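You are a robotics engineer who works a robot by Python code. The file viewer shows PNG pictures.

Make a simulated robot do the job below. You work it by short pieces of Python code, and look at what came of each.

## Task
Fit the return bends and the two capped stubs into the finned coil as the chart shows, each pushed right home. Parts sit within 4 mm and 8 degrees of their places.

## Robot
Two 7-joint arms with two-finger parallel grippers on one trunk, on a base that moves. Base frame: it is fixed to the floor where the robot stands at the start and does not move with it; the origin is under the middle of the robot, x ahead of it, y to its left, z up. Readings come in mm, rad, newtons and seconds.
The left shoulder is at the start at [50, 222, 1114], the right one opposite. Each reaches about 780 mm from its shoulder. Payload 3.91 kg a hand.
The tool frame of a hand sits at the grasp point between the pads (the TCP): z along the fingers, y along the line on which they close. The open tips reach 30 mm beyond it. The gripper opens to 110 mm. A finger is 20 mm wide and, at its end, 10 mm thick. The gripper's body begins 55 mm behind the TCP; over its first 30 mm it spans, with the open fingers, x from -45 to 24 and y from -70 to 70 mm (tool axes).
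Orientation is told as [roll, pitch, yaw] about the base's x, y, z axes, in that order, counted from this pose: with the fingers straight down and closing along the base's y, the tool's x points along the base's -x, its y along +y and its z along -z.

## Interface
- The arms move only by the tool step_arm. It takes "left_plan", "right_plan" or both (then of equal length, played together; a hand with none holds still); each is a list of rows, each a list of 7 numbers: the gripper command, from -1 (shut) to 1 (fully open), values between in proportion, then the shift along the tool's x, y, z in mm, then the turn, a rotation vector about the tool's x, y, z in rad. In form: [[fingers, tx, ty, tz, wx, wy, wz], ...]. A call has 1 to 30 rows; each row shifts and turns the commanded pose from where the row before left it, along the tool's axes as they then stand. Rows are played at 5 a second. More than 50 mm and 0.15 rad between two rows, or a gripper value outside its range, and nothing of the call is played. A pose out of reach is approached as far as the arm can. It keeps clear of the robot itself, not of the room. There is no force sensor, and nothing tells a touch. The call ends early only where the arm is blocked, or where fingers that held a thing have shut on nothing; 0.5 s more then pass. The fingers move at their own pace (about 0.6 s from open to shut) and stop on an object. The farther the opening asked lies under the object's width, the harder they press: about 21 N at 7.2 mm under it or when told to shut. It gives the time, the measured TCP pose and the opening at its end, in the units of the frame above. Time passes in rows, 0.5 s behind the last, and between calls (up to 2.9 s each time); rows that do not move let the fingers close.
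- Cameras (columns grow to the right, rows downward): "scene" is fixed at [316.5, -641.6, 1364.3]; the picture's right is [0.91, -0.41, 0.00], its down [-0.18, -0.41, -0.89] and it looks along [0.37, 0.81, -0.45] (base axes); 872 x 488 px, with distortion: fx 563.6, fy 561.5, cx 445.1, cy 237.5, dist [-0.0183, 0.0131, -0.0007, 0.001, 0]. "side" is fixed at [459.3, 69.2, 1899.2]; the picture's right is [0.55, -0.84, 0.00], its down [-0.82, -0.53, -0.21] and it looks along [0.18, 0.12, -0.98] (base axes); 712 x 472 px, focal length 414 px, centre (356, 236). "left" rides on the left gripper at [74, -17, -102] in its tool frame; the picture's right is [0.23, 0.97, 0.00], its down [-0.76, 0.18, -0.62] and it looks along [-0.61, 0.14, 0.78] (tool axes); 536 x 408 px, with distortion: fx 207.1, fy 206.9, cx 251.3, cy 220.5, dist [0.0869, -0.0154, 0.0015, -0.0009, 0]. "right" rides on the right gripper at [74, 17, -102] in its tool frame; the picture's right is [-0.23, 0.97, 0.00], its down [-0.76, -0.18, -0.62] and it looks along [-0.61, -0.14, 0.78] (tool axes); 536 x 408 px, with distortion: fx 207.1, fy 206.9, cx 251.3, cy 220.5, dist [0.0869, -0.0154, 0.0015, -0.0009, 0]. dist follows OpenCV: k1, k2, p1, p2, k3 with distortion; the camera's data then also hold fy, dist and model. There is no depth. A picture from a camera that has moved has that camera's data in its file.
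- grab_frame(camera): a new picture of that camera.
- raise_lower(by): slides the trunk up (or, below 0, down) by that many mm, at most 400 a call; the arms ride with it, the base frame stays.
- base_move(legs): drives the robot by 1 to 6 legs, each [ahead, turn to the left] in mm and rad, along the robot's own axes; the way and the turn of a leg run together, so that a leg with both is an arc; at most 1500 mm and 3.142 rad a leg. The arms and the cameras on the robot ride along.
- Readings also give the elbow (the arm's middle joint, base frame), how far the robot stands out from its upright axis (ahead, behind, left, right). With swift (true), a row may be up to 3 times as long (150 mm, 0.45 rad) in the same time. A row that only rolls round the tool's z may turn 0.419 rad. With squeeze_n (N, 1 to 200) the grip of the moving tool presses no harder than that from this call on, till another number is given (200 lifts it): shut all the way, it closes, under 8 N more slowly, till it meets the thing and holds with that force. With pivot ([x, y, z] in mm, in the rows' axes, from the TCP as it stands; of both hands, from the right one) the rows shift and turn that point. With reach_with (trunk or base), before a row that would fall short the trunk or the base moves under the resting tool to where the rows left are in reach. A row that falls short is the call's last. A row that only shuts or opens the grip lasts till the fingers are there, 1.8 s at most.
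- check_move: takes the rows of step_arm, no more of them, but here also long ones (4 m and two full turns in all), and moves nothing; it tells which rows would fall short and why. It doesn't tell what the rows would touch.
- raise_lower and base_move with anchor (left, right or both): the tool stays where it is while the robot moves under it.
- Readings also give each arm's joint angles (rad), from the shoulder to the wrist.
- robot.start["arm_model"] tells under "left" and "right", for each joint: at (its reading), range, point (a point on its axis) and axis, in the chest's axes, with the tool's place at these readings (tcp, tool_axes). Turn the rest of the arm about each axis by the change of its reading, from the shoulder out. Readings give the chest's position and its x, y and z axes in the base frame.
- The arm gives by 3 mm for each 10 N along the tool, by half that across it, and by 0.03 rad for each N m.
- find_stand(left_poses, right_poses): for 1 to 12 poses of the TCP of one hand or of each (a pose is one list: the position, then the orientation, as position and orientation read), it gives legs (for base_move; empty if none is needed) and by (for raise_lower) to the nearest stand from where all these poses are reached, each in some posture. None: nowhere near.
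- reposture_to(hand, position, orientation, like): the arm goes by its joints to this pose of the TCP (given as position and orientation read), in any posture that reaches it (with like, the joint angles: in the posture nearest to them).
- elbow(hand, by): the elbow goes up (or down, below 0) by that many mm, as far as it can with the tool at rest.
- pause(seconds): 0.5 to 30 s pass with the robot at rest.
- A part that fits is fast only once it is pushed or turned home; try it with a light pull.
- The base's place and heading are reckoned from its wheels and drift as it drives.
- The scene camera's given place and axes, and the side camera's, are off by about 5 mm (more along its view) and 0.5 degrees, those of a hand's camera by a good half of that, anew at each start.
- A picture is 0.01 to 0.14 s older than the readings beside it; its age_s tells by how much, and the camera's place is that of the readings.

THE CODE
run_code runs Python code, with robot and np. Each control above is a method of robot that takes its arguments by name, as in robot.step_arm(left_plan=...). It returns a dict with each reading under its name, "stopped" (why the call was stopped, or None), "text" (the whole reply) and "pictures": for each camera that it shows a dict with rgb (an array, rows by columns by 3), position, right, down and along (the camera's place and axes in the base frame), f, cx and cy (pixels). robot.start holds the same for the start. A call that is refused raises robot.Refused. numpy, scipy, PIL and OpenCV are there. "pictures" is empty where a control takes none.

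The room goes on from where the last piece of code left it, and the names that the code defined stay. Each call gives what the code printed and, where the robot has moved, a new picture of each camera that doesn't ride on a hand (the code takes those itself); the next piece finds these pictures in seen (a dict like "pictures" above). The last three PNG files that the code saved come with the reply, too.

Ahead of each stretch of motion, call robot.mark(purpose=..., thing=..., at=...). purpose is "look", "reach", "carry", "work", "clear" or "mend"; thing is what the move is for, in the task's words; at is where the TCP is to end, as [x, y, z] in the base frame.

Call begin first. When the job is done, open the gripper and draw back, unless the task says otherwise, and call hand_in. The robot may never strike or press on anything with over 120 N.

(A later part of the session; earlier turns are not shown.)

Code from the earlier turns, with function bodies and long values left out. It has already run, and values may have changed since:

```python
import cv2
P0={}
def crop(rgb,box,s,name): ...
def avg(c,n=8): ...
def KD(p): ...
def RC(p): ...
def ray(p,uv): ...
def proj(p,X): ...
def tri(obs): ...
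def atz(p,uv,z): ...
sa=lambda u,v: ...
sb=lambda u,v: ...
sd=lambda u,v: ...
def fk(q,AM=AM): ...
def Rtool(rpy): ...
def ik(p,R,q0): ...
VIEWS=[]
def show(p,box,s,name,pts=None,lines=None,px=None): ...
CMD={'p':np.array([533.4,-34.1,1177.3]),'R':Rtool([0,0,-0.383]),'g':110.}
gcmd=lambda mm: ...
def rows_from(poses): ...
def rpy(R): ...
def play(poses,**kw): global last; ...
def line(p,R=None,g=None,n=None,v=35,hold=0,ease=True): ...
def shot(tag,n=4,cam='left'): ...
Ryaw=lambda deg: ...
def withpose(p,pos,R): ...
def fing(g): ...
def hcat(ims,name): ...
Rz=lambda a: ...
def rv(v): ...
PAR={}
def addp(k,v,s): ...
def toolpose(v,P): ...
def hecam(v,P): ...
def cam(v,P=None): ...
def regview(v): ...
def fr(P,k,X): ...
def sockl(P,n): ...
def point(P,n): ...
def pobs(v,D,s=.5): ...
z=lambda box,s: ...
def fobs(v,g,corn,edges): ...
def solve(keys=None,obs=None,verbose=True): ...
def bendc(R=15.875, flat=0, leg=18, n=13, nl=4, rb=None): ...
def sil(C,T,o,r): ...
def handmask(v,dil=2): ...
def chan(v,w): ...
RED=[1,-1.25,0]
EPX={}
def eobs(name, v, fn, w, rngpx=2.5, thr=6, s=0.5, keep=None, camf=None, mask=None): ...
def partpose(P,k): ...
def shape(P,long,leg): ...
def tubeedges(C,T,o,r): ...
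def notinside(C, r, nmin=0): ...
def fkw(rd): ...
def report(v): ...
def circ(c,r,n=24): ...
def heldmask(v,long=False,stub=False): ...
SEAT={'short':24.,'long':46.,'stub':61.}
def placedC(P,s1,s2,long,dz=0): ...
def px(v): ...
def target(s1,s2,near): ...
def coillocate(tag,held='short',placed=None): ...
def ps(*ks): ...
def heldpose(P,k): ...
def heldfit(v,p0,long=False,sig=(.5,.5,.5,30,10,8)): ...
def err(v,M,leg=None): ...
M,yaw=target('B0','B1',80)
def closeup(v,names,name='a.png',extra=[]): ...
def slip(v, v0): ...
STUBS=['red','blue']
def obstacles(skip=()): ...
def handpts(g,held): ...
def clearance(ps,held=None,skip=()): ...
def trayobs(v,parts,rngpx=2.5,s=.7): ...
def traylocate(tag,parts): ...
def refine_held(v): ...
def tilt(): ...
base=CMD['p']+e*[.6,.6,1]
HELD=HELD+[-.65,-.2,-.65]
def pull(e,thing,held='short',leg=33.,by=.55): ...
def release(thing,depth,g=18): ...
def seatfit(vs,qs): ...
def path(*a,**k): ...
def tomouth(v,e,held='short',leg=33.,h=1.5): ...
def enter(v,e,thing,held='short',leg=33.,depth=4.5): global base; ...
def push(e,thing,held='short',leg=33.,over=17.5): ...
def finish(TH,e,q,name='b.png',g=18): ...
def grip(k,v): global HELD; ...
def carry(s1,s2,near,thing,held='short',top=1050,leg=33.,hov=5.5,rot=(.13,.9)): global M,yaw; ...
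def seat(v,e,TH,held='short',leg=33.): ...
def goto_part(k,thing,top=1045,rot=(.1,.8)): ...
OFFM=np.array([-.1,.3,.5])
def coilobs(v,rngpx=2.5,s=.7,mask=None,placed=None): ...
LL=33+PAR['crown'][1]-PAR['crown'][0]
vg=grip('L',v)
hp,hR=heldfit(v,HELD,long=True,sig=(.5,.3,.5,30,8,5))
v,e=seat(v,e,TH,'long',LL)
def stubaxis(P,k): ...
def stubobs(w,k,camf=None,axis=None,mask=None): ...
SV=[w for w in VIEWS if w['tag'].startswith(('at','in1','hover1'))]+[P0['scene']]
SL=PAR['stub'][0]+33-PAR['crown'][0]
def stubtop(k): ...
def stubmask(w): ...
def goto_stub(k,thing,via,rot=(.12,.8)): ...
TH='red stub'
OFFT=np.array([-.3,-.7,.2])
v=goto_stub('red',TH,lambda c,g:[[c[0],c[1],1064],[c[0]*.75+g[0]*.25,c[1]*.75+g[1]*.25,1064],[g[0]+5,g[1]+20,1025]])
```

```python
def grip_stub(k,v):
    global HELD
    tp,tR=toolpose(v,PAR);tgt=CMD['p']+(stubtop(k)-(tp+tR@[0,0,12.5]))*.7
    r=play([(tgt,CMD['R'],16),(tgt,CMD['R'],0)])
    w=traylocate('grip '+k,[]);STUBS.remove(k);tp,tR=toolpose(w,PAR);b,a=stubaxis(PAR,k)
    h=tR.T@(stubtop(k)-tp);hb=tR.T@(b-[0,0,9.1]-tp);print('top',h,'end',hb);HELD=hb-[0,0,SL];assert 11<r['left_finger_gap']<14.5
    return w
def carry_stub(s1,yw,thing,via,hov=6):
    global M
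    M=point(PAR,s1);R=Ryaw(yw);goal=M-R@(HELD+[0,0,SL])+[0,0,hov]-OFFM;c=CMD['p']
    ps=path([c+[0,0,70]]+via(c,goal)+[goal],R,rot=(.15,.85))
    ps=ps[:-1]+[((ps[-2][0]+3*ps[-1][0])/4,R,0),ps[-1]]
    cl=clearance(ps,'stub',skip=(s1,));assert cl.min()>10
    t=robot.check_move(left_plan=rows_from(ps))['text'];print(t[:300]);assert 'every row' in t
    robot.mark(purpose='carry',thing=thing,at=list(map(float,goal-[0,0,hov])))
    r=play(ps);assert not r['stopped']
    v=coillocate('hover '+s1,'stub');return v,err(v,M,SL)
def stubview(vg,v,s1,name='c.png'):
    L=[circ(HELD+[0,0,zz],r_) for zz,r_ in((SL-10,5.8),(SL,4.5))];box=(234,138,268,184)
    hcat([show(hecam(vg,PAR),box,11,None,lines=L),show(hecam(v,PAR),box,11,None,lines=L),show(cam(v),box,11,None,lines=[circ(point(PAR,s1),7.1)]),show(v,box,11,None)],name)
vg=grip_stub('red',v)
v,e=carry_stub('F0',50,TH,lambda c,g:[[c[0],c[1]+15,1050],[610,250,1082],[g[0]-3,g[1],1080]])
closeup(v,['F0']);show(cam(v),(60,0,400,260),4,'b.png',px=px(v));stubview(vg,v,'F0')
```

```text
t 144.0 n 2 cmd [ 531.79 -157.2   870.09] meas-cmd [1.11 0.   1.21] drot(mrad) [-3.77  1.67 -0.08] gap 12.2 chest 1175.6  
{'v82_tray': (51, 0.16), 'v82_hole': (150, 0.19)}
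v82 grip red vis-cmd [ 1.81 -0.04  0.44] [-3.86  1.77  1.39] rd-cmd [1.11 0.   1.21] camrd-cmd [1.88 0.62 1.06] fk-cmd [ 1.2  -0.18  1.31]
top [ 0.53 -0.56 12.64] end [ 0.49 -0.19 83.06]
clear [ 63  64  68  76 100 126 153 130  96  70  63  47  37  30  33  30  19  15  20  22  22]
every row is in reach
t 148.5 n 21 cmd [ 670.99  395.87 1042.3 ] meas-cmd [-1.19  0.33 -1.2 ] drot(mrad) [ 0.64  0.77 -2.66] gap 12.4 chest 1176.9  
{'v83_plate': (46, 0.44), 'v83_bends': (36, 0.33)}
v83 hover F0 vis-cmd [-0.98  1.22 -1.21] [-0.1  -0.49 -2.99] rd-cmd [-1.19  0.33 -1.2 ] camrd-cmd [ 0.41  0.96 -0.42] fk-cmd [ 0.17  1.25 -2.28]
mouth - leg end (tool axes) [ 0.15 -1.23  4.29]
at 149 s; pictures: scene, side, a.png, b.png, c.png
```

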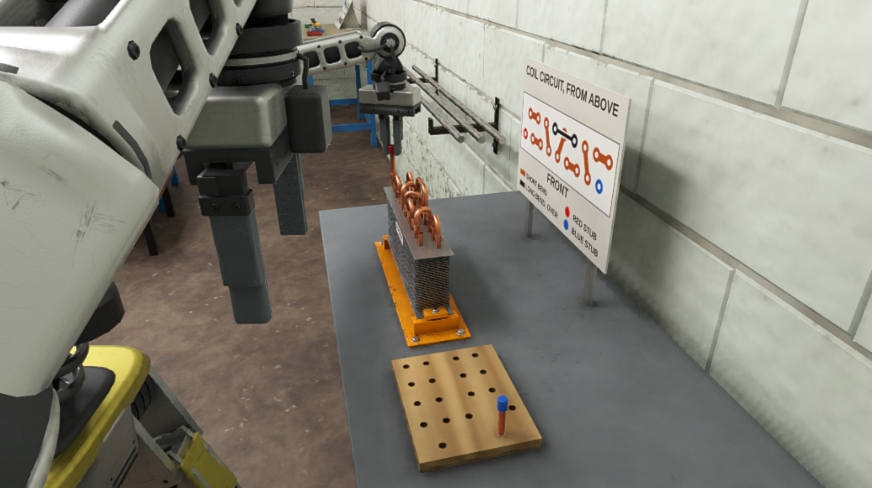

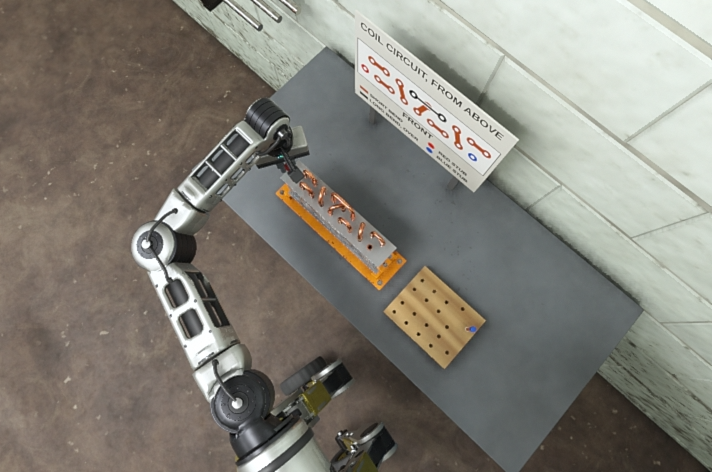

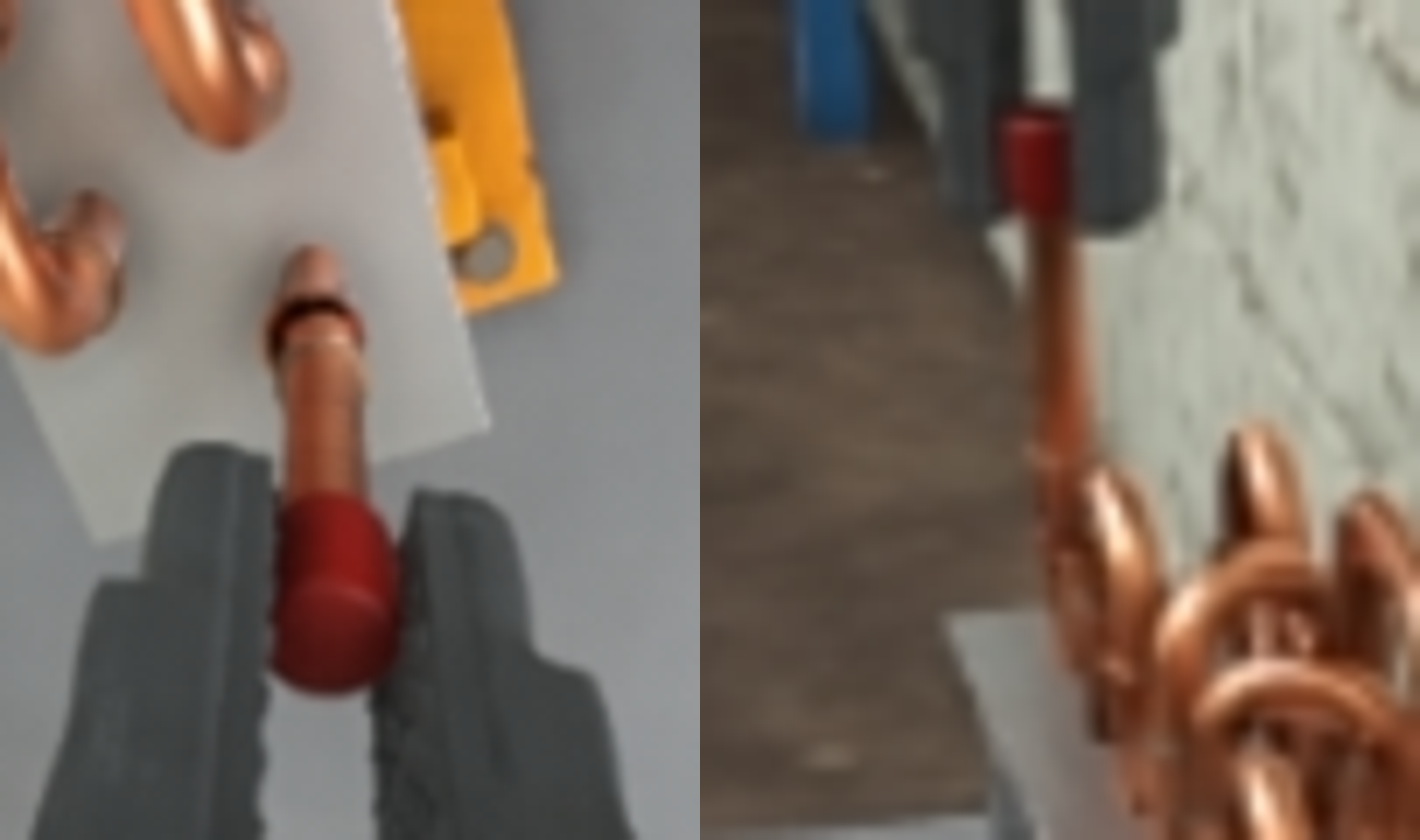

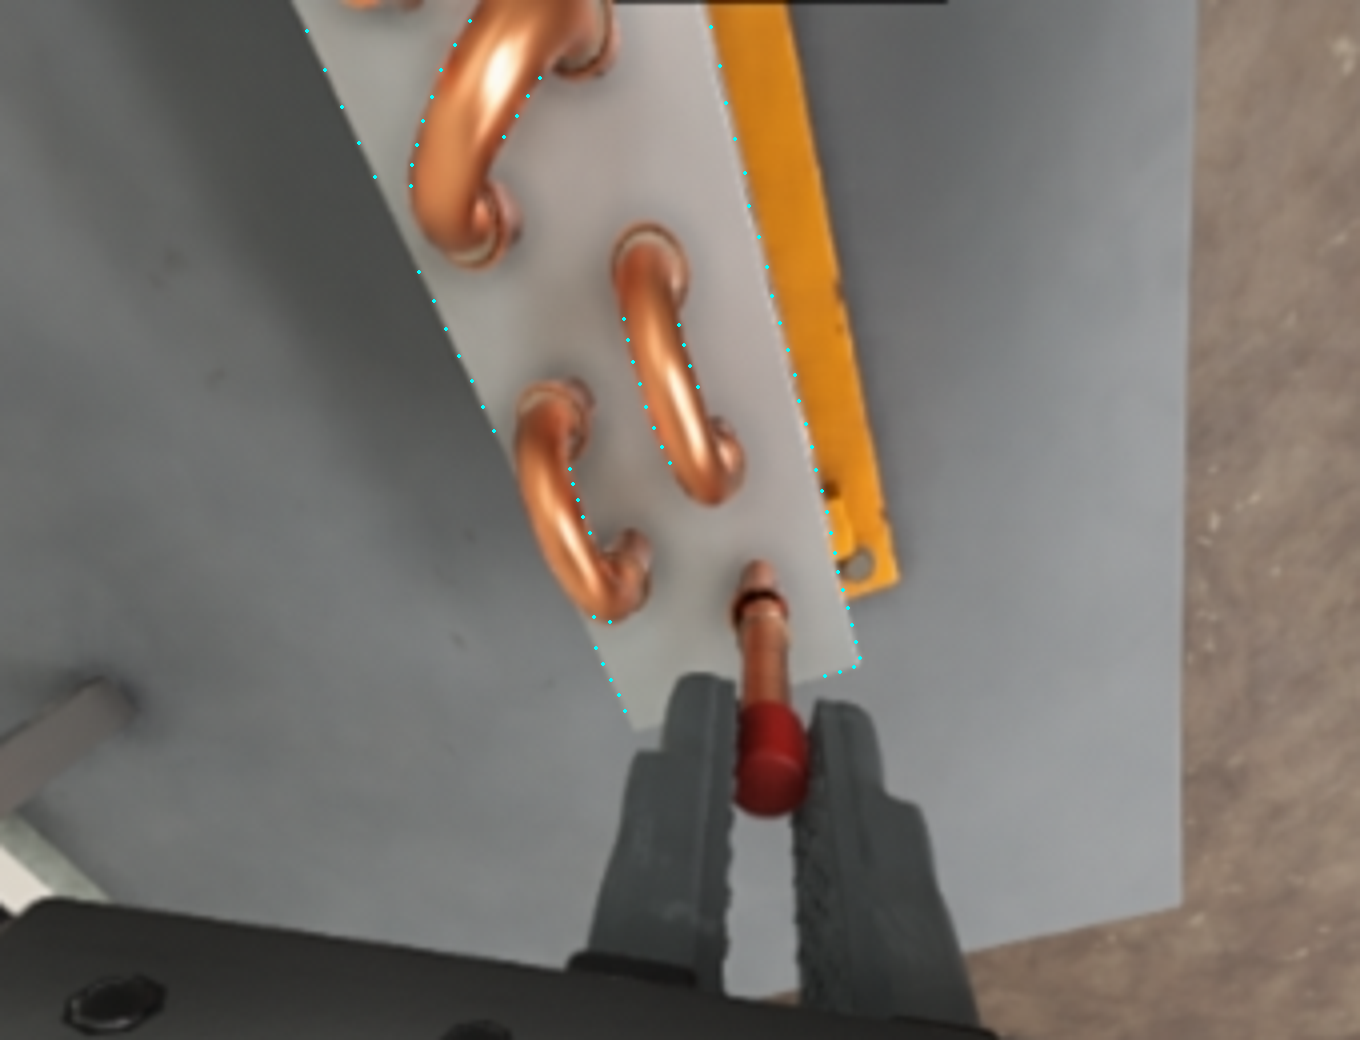

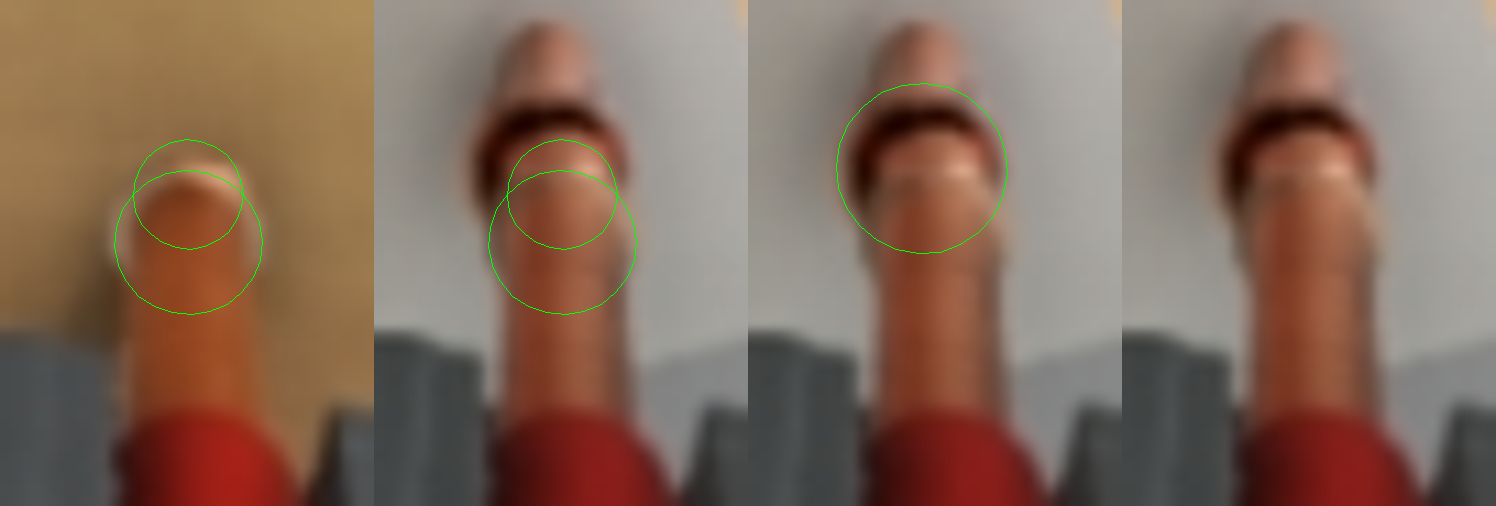

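```python
HELD[:2]=[.75,-.3];e=err(v,M,SL)
def capedge(w):
    p=chan(w,[1,-1,0])[192:215,249:255].mean(1);g=p[:-1]-p[1:];k=g.argmax();ii=np.arange(max(0,k-2),min(len(g),k+3));wt=np.clip(g[ii],0,None);return round(192.5+(ii*wt).sum()/wt.sum(),2)
print(capedge(v))
v,e=enter(v,e,TH,'stub',SL);print(capedge(v));stubview(vg,v,'F0','b.png')
assert e[2]>2.6 and np.linalg.norm(e[:2])<1.4
v,e=push(e,TH,'stub',SL,over=17);print(capedge(v));dep=e[2];stubview(vg,v,'F0')
closeup(v,['F0'])
assert 9<e[2]<11.3
v,e2=pull(e,TH,'stub',SL,by=1.6);print(capedge(v))
```

```text
mouth - leg end (tool axes) [-0.11 -1.12  4.29]
203.4
t 149.8 n 5 cmd [ 671.43  395.73 1032.57] meas-cmd [-0.73  0.17 -0.07] drot(mrad) [ 4.47 -2.45 -2.66] gap 12.4 chest 1176.9  
chest tilt [0.  0.2]
{'v84_plate': (44, 0.32), 'v84_bends': (35, 0.26)}
v84 entered vis-cmd [-0.58  0.26  0.99] [ 3.36 -2.84 -2.05] rd-cmd [-0.73  0.17 -0.07] camrd-cmd [ 0.39 -0.3   1.55] fk-cmd [ 0.24  0.21 -0.33]
mouth - leg end (tool axes) [-0.07  0.2  -3.24]
203.39
t 150.9 n 5 cmd [ 671.43  395.73 1020.07] meas-cmd [-0.83 -0.23  5.63] drot(mrad) [ 1.12 -4.87 -4.67] gap 12.4 chest 1179.2  
chest tilt [-0.9 -0.6]
{'v85_foot': (5, 0.21), 'v85_plate': (39, 0.53), 'v85_bends': (37, 0.28)}
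v85 pushed vis-cmd [-0.69  0.17  6.52] [ 1.   -6.8  -3.03] rd-cmd [-0.83 -0.23  5.63] camrd-cmd [0.49 0.7  6.82] fk-cmd [ 0.34 -0.6   8.14]
mouth - leg end (tool axes) [ -0.18   0.5  -10.22]
203.36
t 152.5 n 4 cmd [ 671.43  395.73 1028.55] meas-cmd [-1.23  0.57 -0.15] drot(mrad) [-1.81 -3.7  -3.67] gap 12.4 chest 1177.8  
chest tilt [0.2 0. ]
{'v86_foot': (5, 0.27), 'v86_plate': (42, 0.58), 'v86_bends': (37, 0.33)}
v86 pulled vis-cmd [-1.09  0.46 -0.29] [-2.88 -4.98 -3.15] rd-cmd [-1.23  0.57 -0.15] camrd-cmd [-0.48  0.51  0.1 ] fk-cmd [-1.16 -0.52 -0.27]
mouth - leg end (tool axes) [-0.52  0.1  -8.54]
203.37
at 153 s; pictures: scene, side, b.png, c.png, a.png
```

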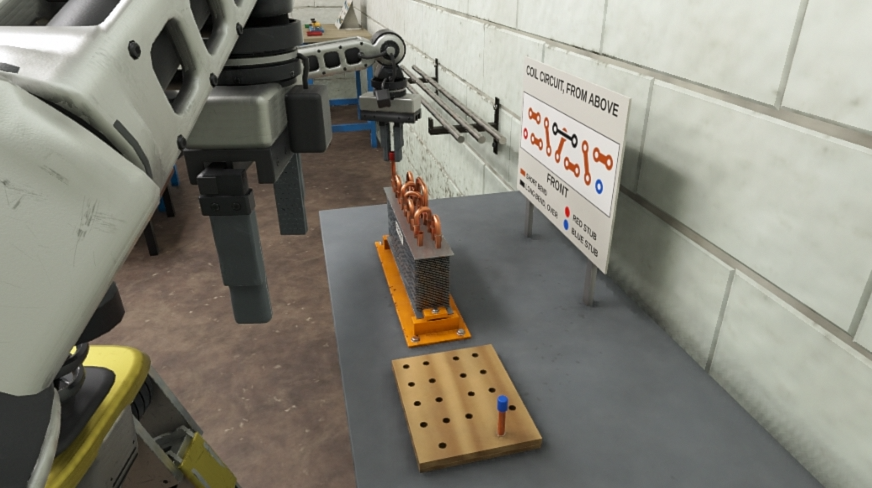

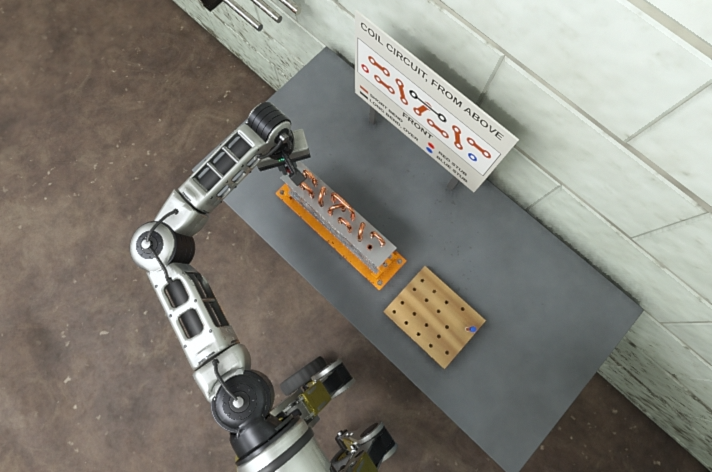

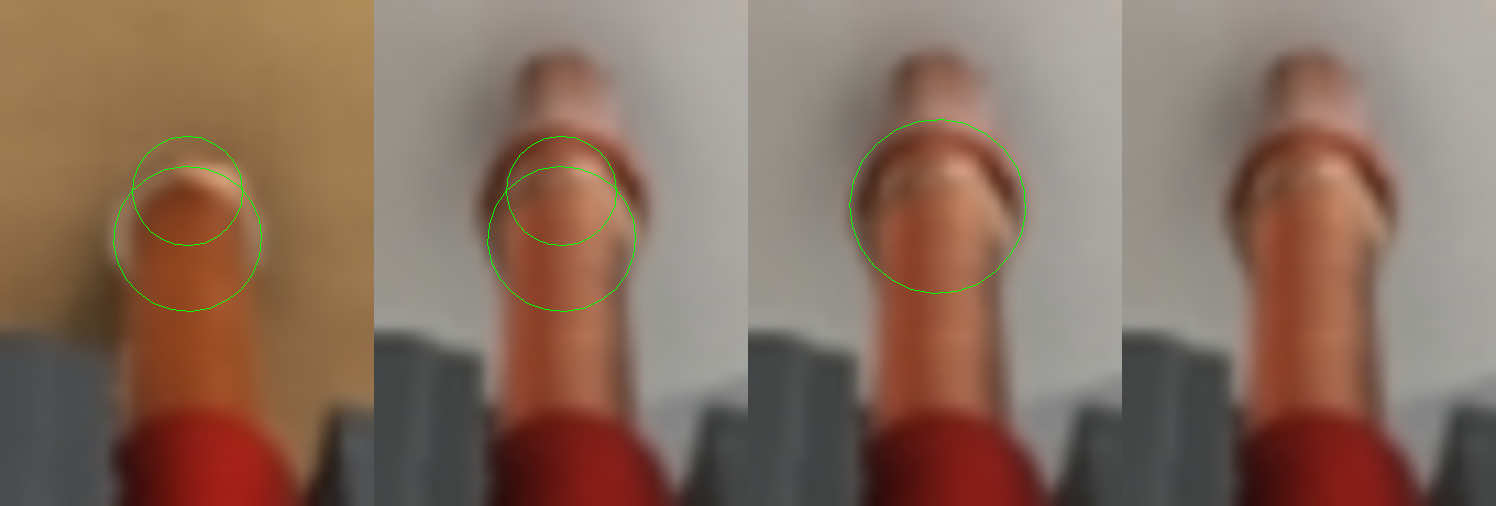

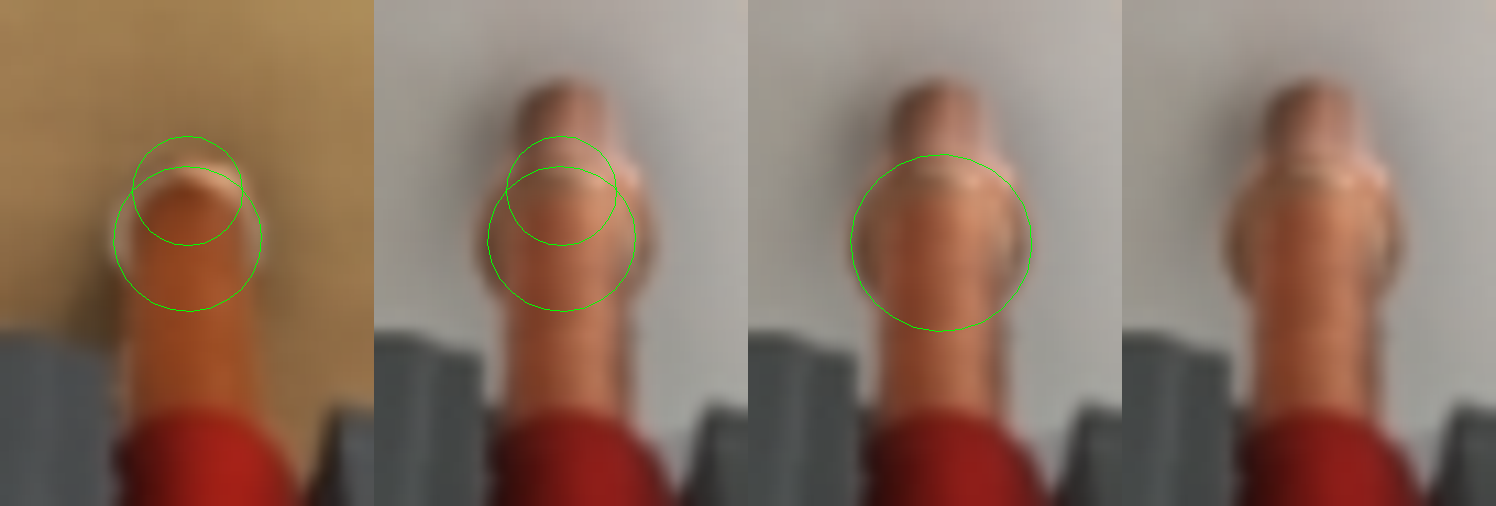

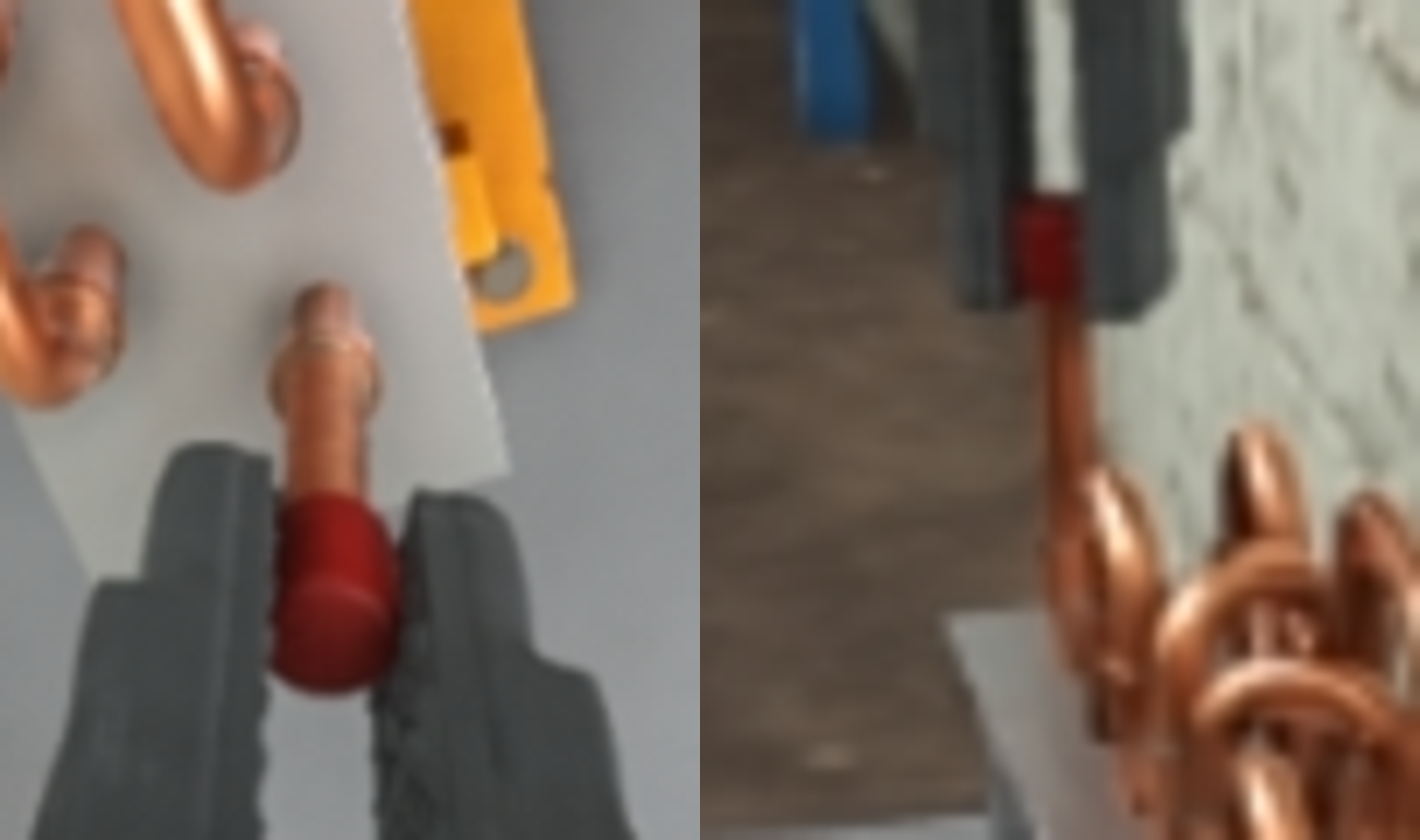

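```python
R=CMD['R']
robot.mark(purpose='work',thing=TH,at=list(map(float,base-[0,0,10])))
play([(base+[0,0,dz],R,0) for dz in(-3,4,7,3,0,-3,-4.5)]);tilt()
v=coillocate('entered','stub');e=err(v,M,SL);print(capedge(v))
assert e[2]>2.6 and np.linalg.norm(e[:2])<1.4 and abs(capedge(v)-203.4)<1
v,e=push(e,TH,'stub',SL,over=18);print(capedge(v));stubview(vg,v,'F0')
assert 9.2<e[2]<11.3 and abs(capedge(v)-203.4)<1
finish(TH,e,('F0',None,False),g=27)
TH='blue stub';OFFT=np.array([.3,-.5,.2])
v=goto_stub('blue',TH,lambda c,g:[[c[0],c[1],1088],[c[0]*.75+g[0]*.25-12,c[1]*.75+g[1]*.25,1075],[g[0]-3,g[1]+40,1040]])
show(cam(v),(100,0,480,260),3,'a.png',px=px(v),lines=[circ(stubtop('blue'),6.6)]);print(last['left_elbow'])
```

```text
t 154.3 n 7 cmd [ 671.43  395.73 1032.57] meas-cmd [-0.23 -0.63 -0.17] drot(mrad) [ 2.42 -3.34 -3.67] gap 12.4 chest 1177.8  
chest tilt [0.2 0.1]
{'v87_plate': (42, 0.6), 'v87_bends': (37, 0.41), 'v87_foot': (4, 0.51)}
v87 entered vis-cmd [-1.56 -0.03 -0.44] [ 1.79 -4.68 -2.61] rd-cmd [-0.23 -0.63 -0.17] camrd-cmd [-0.9  -0.14  0.27] fk-cmd [-1.19 -1.28 -0.25]
mouth - leg end (tool axes) [-0.93 -0.18 -4.67]
203.31
t 155.3 n 5 cmd [ 671.43  395.73 1019.07] meas-cmd [-1.73 -0.53  7.73] drot(mrad) [-4.15 -9.58 -4.68] gap 12.4 chest 1178.8  
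chest tilt [-1.5 -1.2]
{'v88_foot': (5, 0.38), 'v88_plate': (40, 0.95), 'v88_bends': (36, 0.41)}
v88 pushed vis-cmd [-1.62  0.19  7.37] [ -3.57 -10.76  -2.27] rd-cmd [-1.73 -0.53  7.73] camrd-cmd [-1.01  1.21  8.9 ] fk-cmd [-0.17 -0.31  7.89]
mouth - leg end (tool axes) [ -0.84   0.21 -10.35]
203.35
t 156.4 n 3 cmd [ 671.43  395.73 1026.02] meas-cmd [-0.03  1.57 -0.32] drot(mrad) [-0.12  1.41 -3.67] gap 27.4 chest 1178.1  
{'v89_foot': (8, 0.39), 'v89_plate': (41, 0.4), 'v89_bends': (37, 0.29)}
v89 released vis-cmd [-0.84  1.22  0.7 ] [-1.34  0.34 -2.62] rd-cmd [-0.03  1.57 -0.32] camrd-cmd [-0.28  1.62  0.9 ] fk-cmd [0.2  0.02 1.2 ]
clear [  5   4  21  49  43  41  46  54  55  57  77 107 137 147 120  86  46  13   7   6   7]
t 161.0 n 21 cmd [ 611.56 -171.09  870.2 ] meas-cmd [-1.16 -0.31  0.3 ] drot(mrad) [ 2.14  0.64 -1.09] gap 27.4 chest 1176.0  
{'v90_tray': (51, 0.18), 'v90_hole': (172, 0.21)}
v90 at blue vis-cmd [-0.51 -0.25  0.83] [ 1.05 -0.65  1.14] rd-cmd [-1.16 -0.31  0.3 ] camrd-cmd [-0.84 -0.13  2.79] fk-cmd [ 0.23 -0.06  0.05]
top in tool [-0.83 -0.13 13.13]
[542.4, 105.6, 1094.3]
at 161 s; pictures: scene, side, c.png, b.png, a.png
```

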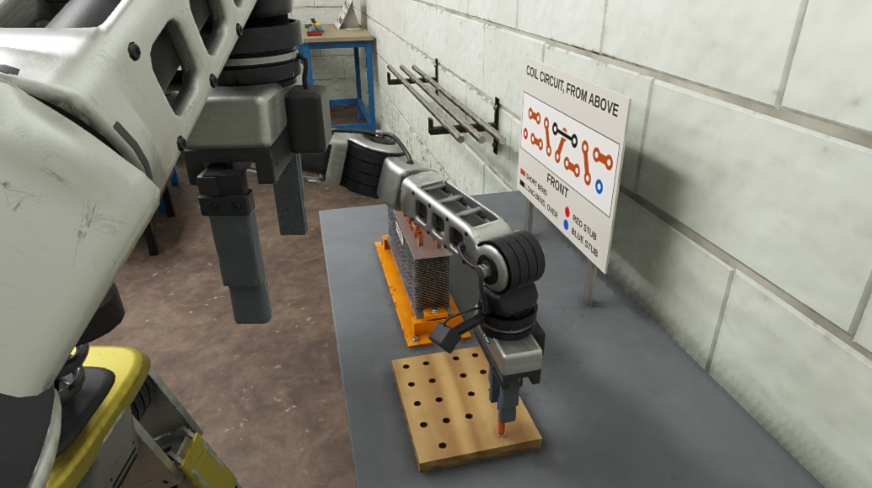

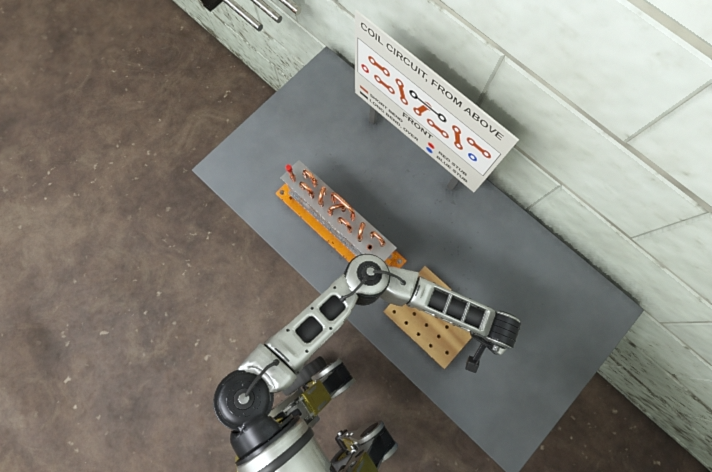

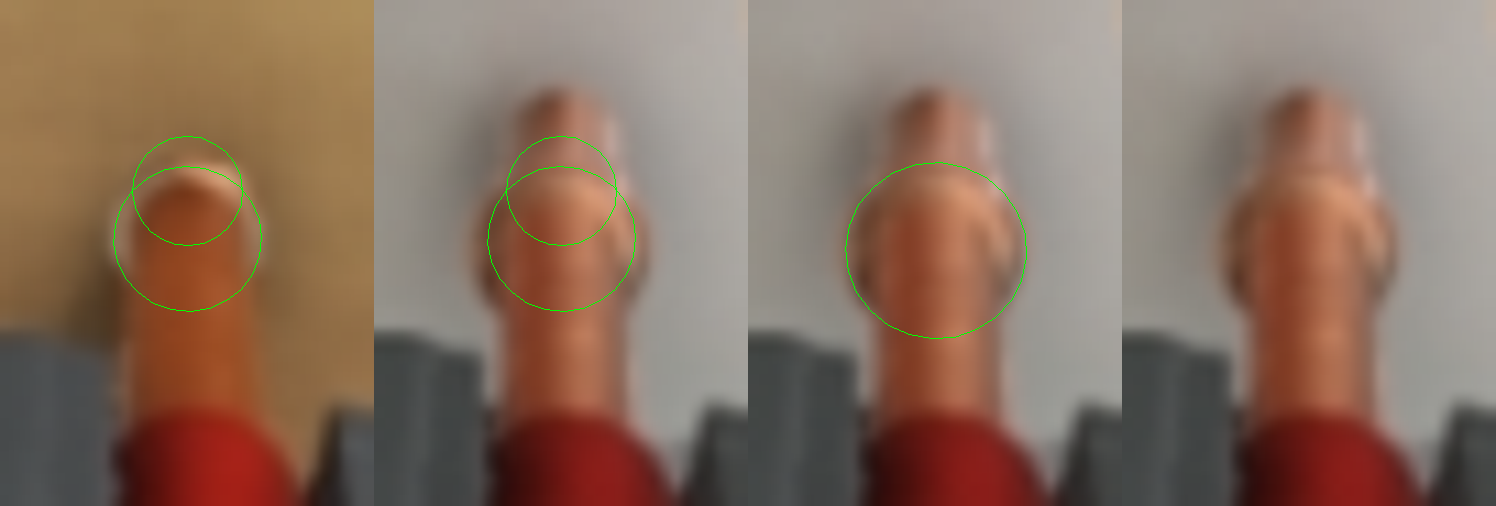

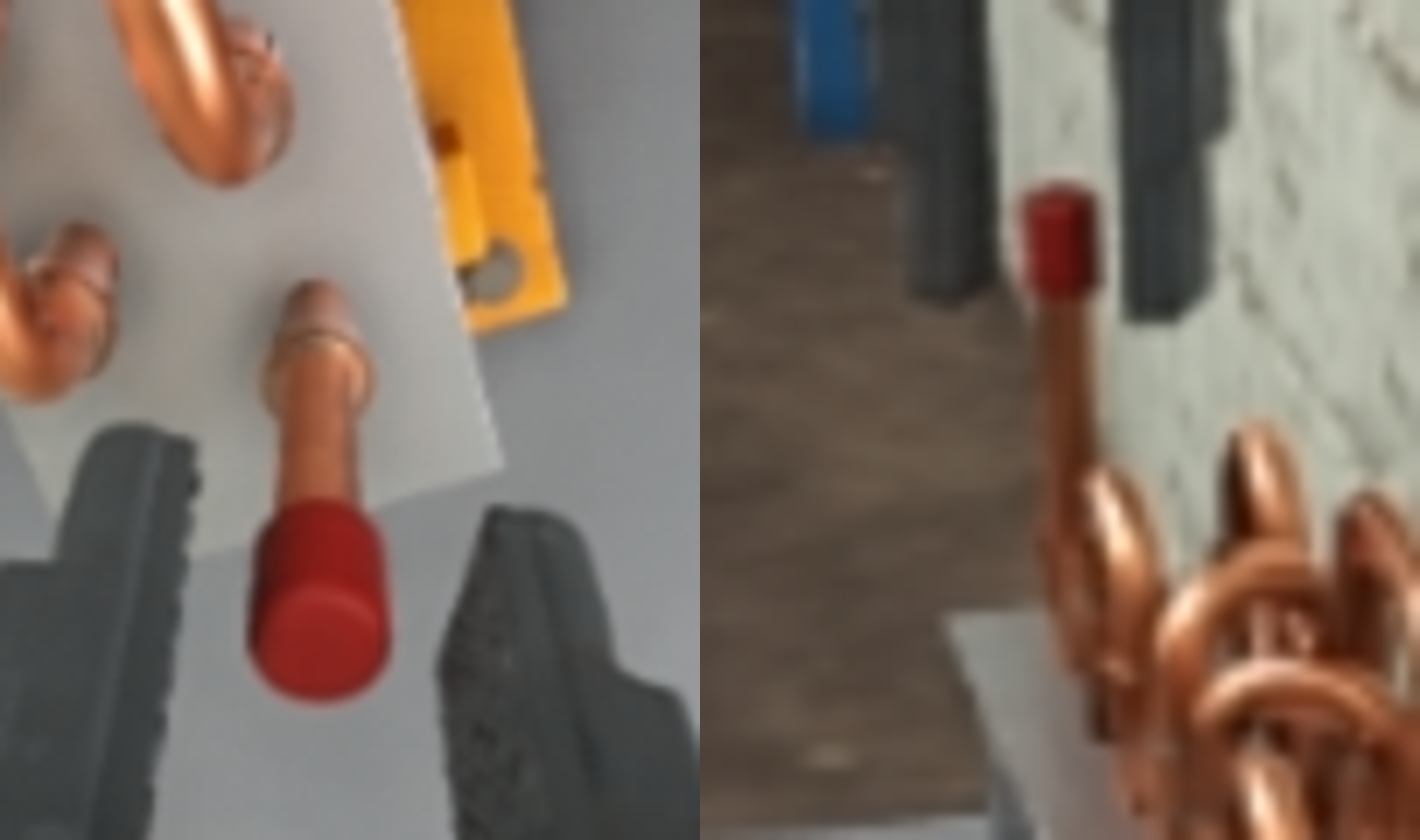

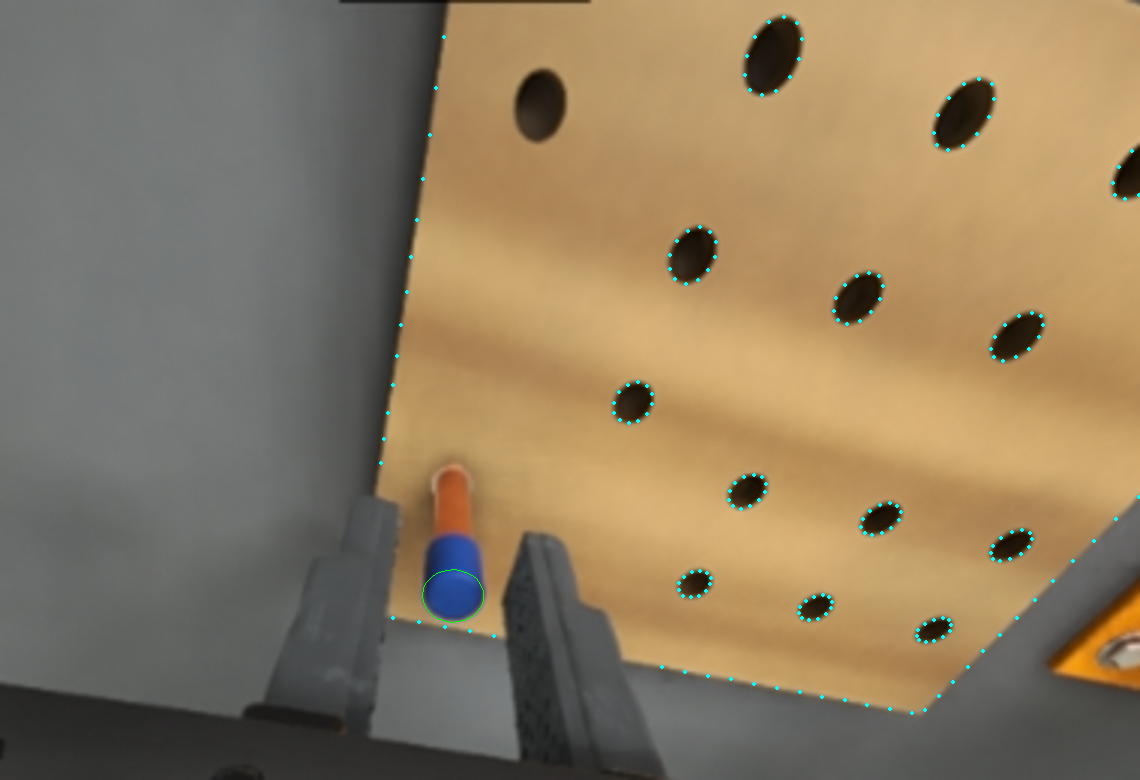

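```python
vg=grip_stub('blue',v)
v,e=carry_stub('F8',-9.85,TH,lambda c,g:[[c[0],c[1]+60,1040],[g[0]-8,g[1]-5,1088]])
closeup(v,['F8']);show(cam(v),(160,60,536,290),4,'b.png',px=px(v));stubview(vg,v,'F8')
```

```text
t 162.0 n 2 cmd [ 612.12 -171.27  869.75] meas-cmd [-1.72 -0.13  0.65] drot(mrad) [ 2.14  0.64 -1.09] gap 11.9 chest 1176.0  
{'v91_tray': (52, 0.19), 'v91_hole': (172, 0.22)}
v91 grip blue vis-cmd [-1.04 -0.02  1.11] [ 0.89 -0.61  1.3 ] rd-cmd [-1.72 -0.13  0.65] camrd-cmd [-1.39  0.14  3.04] fk-cmd [0.02 0.54 0.45]
top [-0.81 -0.17 12.96] end [-0.98 -0.22 83.38]
clear [197 197 197 200 202 187 155 123  94  72  42  23  19  19  19]
every row is in reach
t 165.3 n 15 cmd [ 626.51  145.65 1042.63] meas-cmd [-0.41  1.65  0.47] drot(mrad) [ 2.14  0.64 -1.09] gap 11.9 chest 1178.5  
{'v92_foot': (45, 0.34), 'v92_plate': (88, 0.43), 'v92_bends': (47, 0.35)}
v92 hover F8 vis-cmd [-0.6   0.73  0.5 ] [ 0.78 -0.13  0.29] rd-cmd [-0.41  1.65  0.47] camrd-cmd [-0.12  0.05  1.4 ] fk-cmd [-0.78  0.78  1.06]
mouth - leg end (tool axes) [-0.57 -0.41  6.  ]
at 165 s; pictures: scene, side, a.png, b.png, c.png
```

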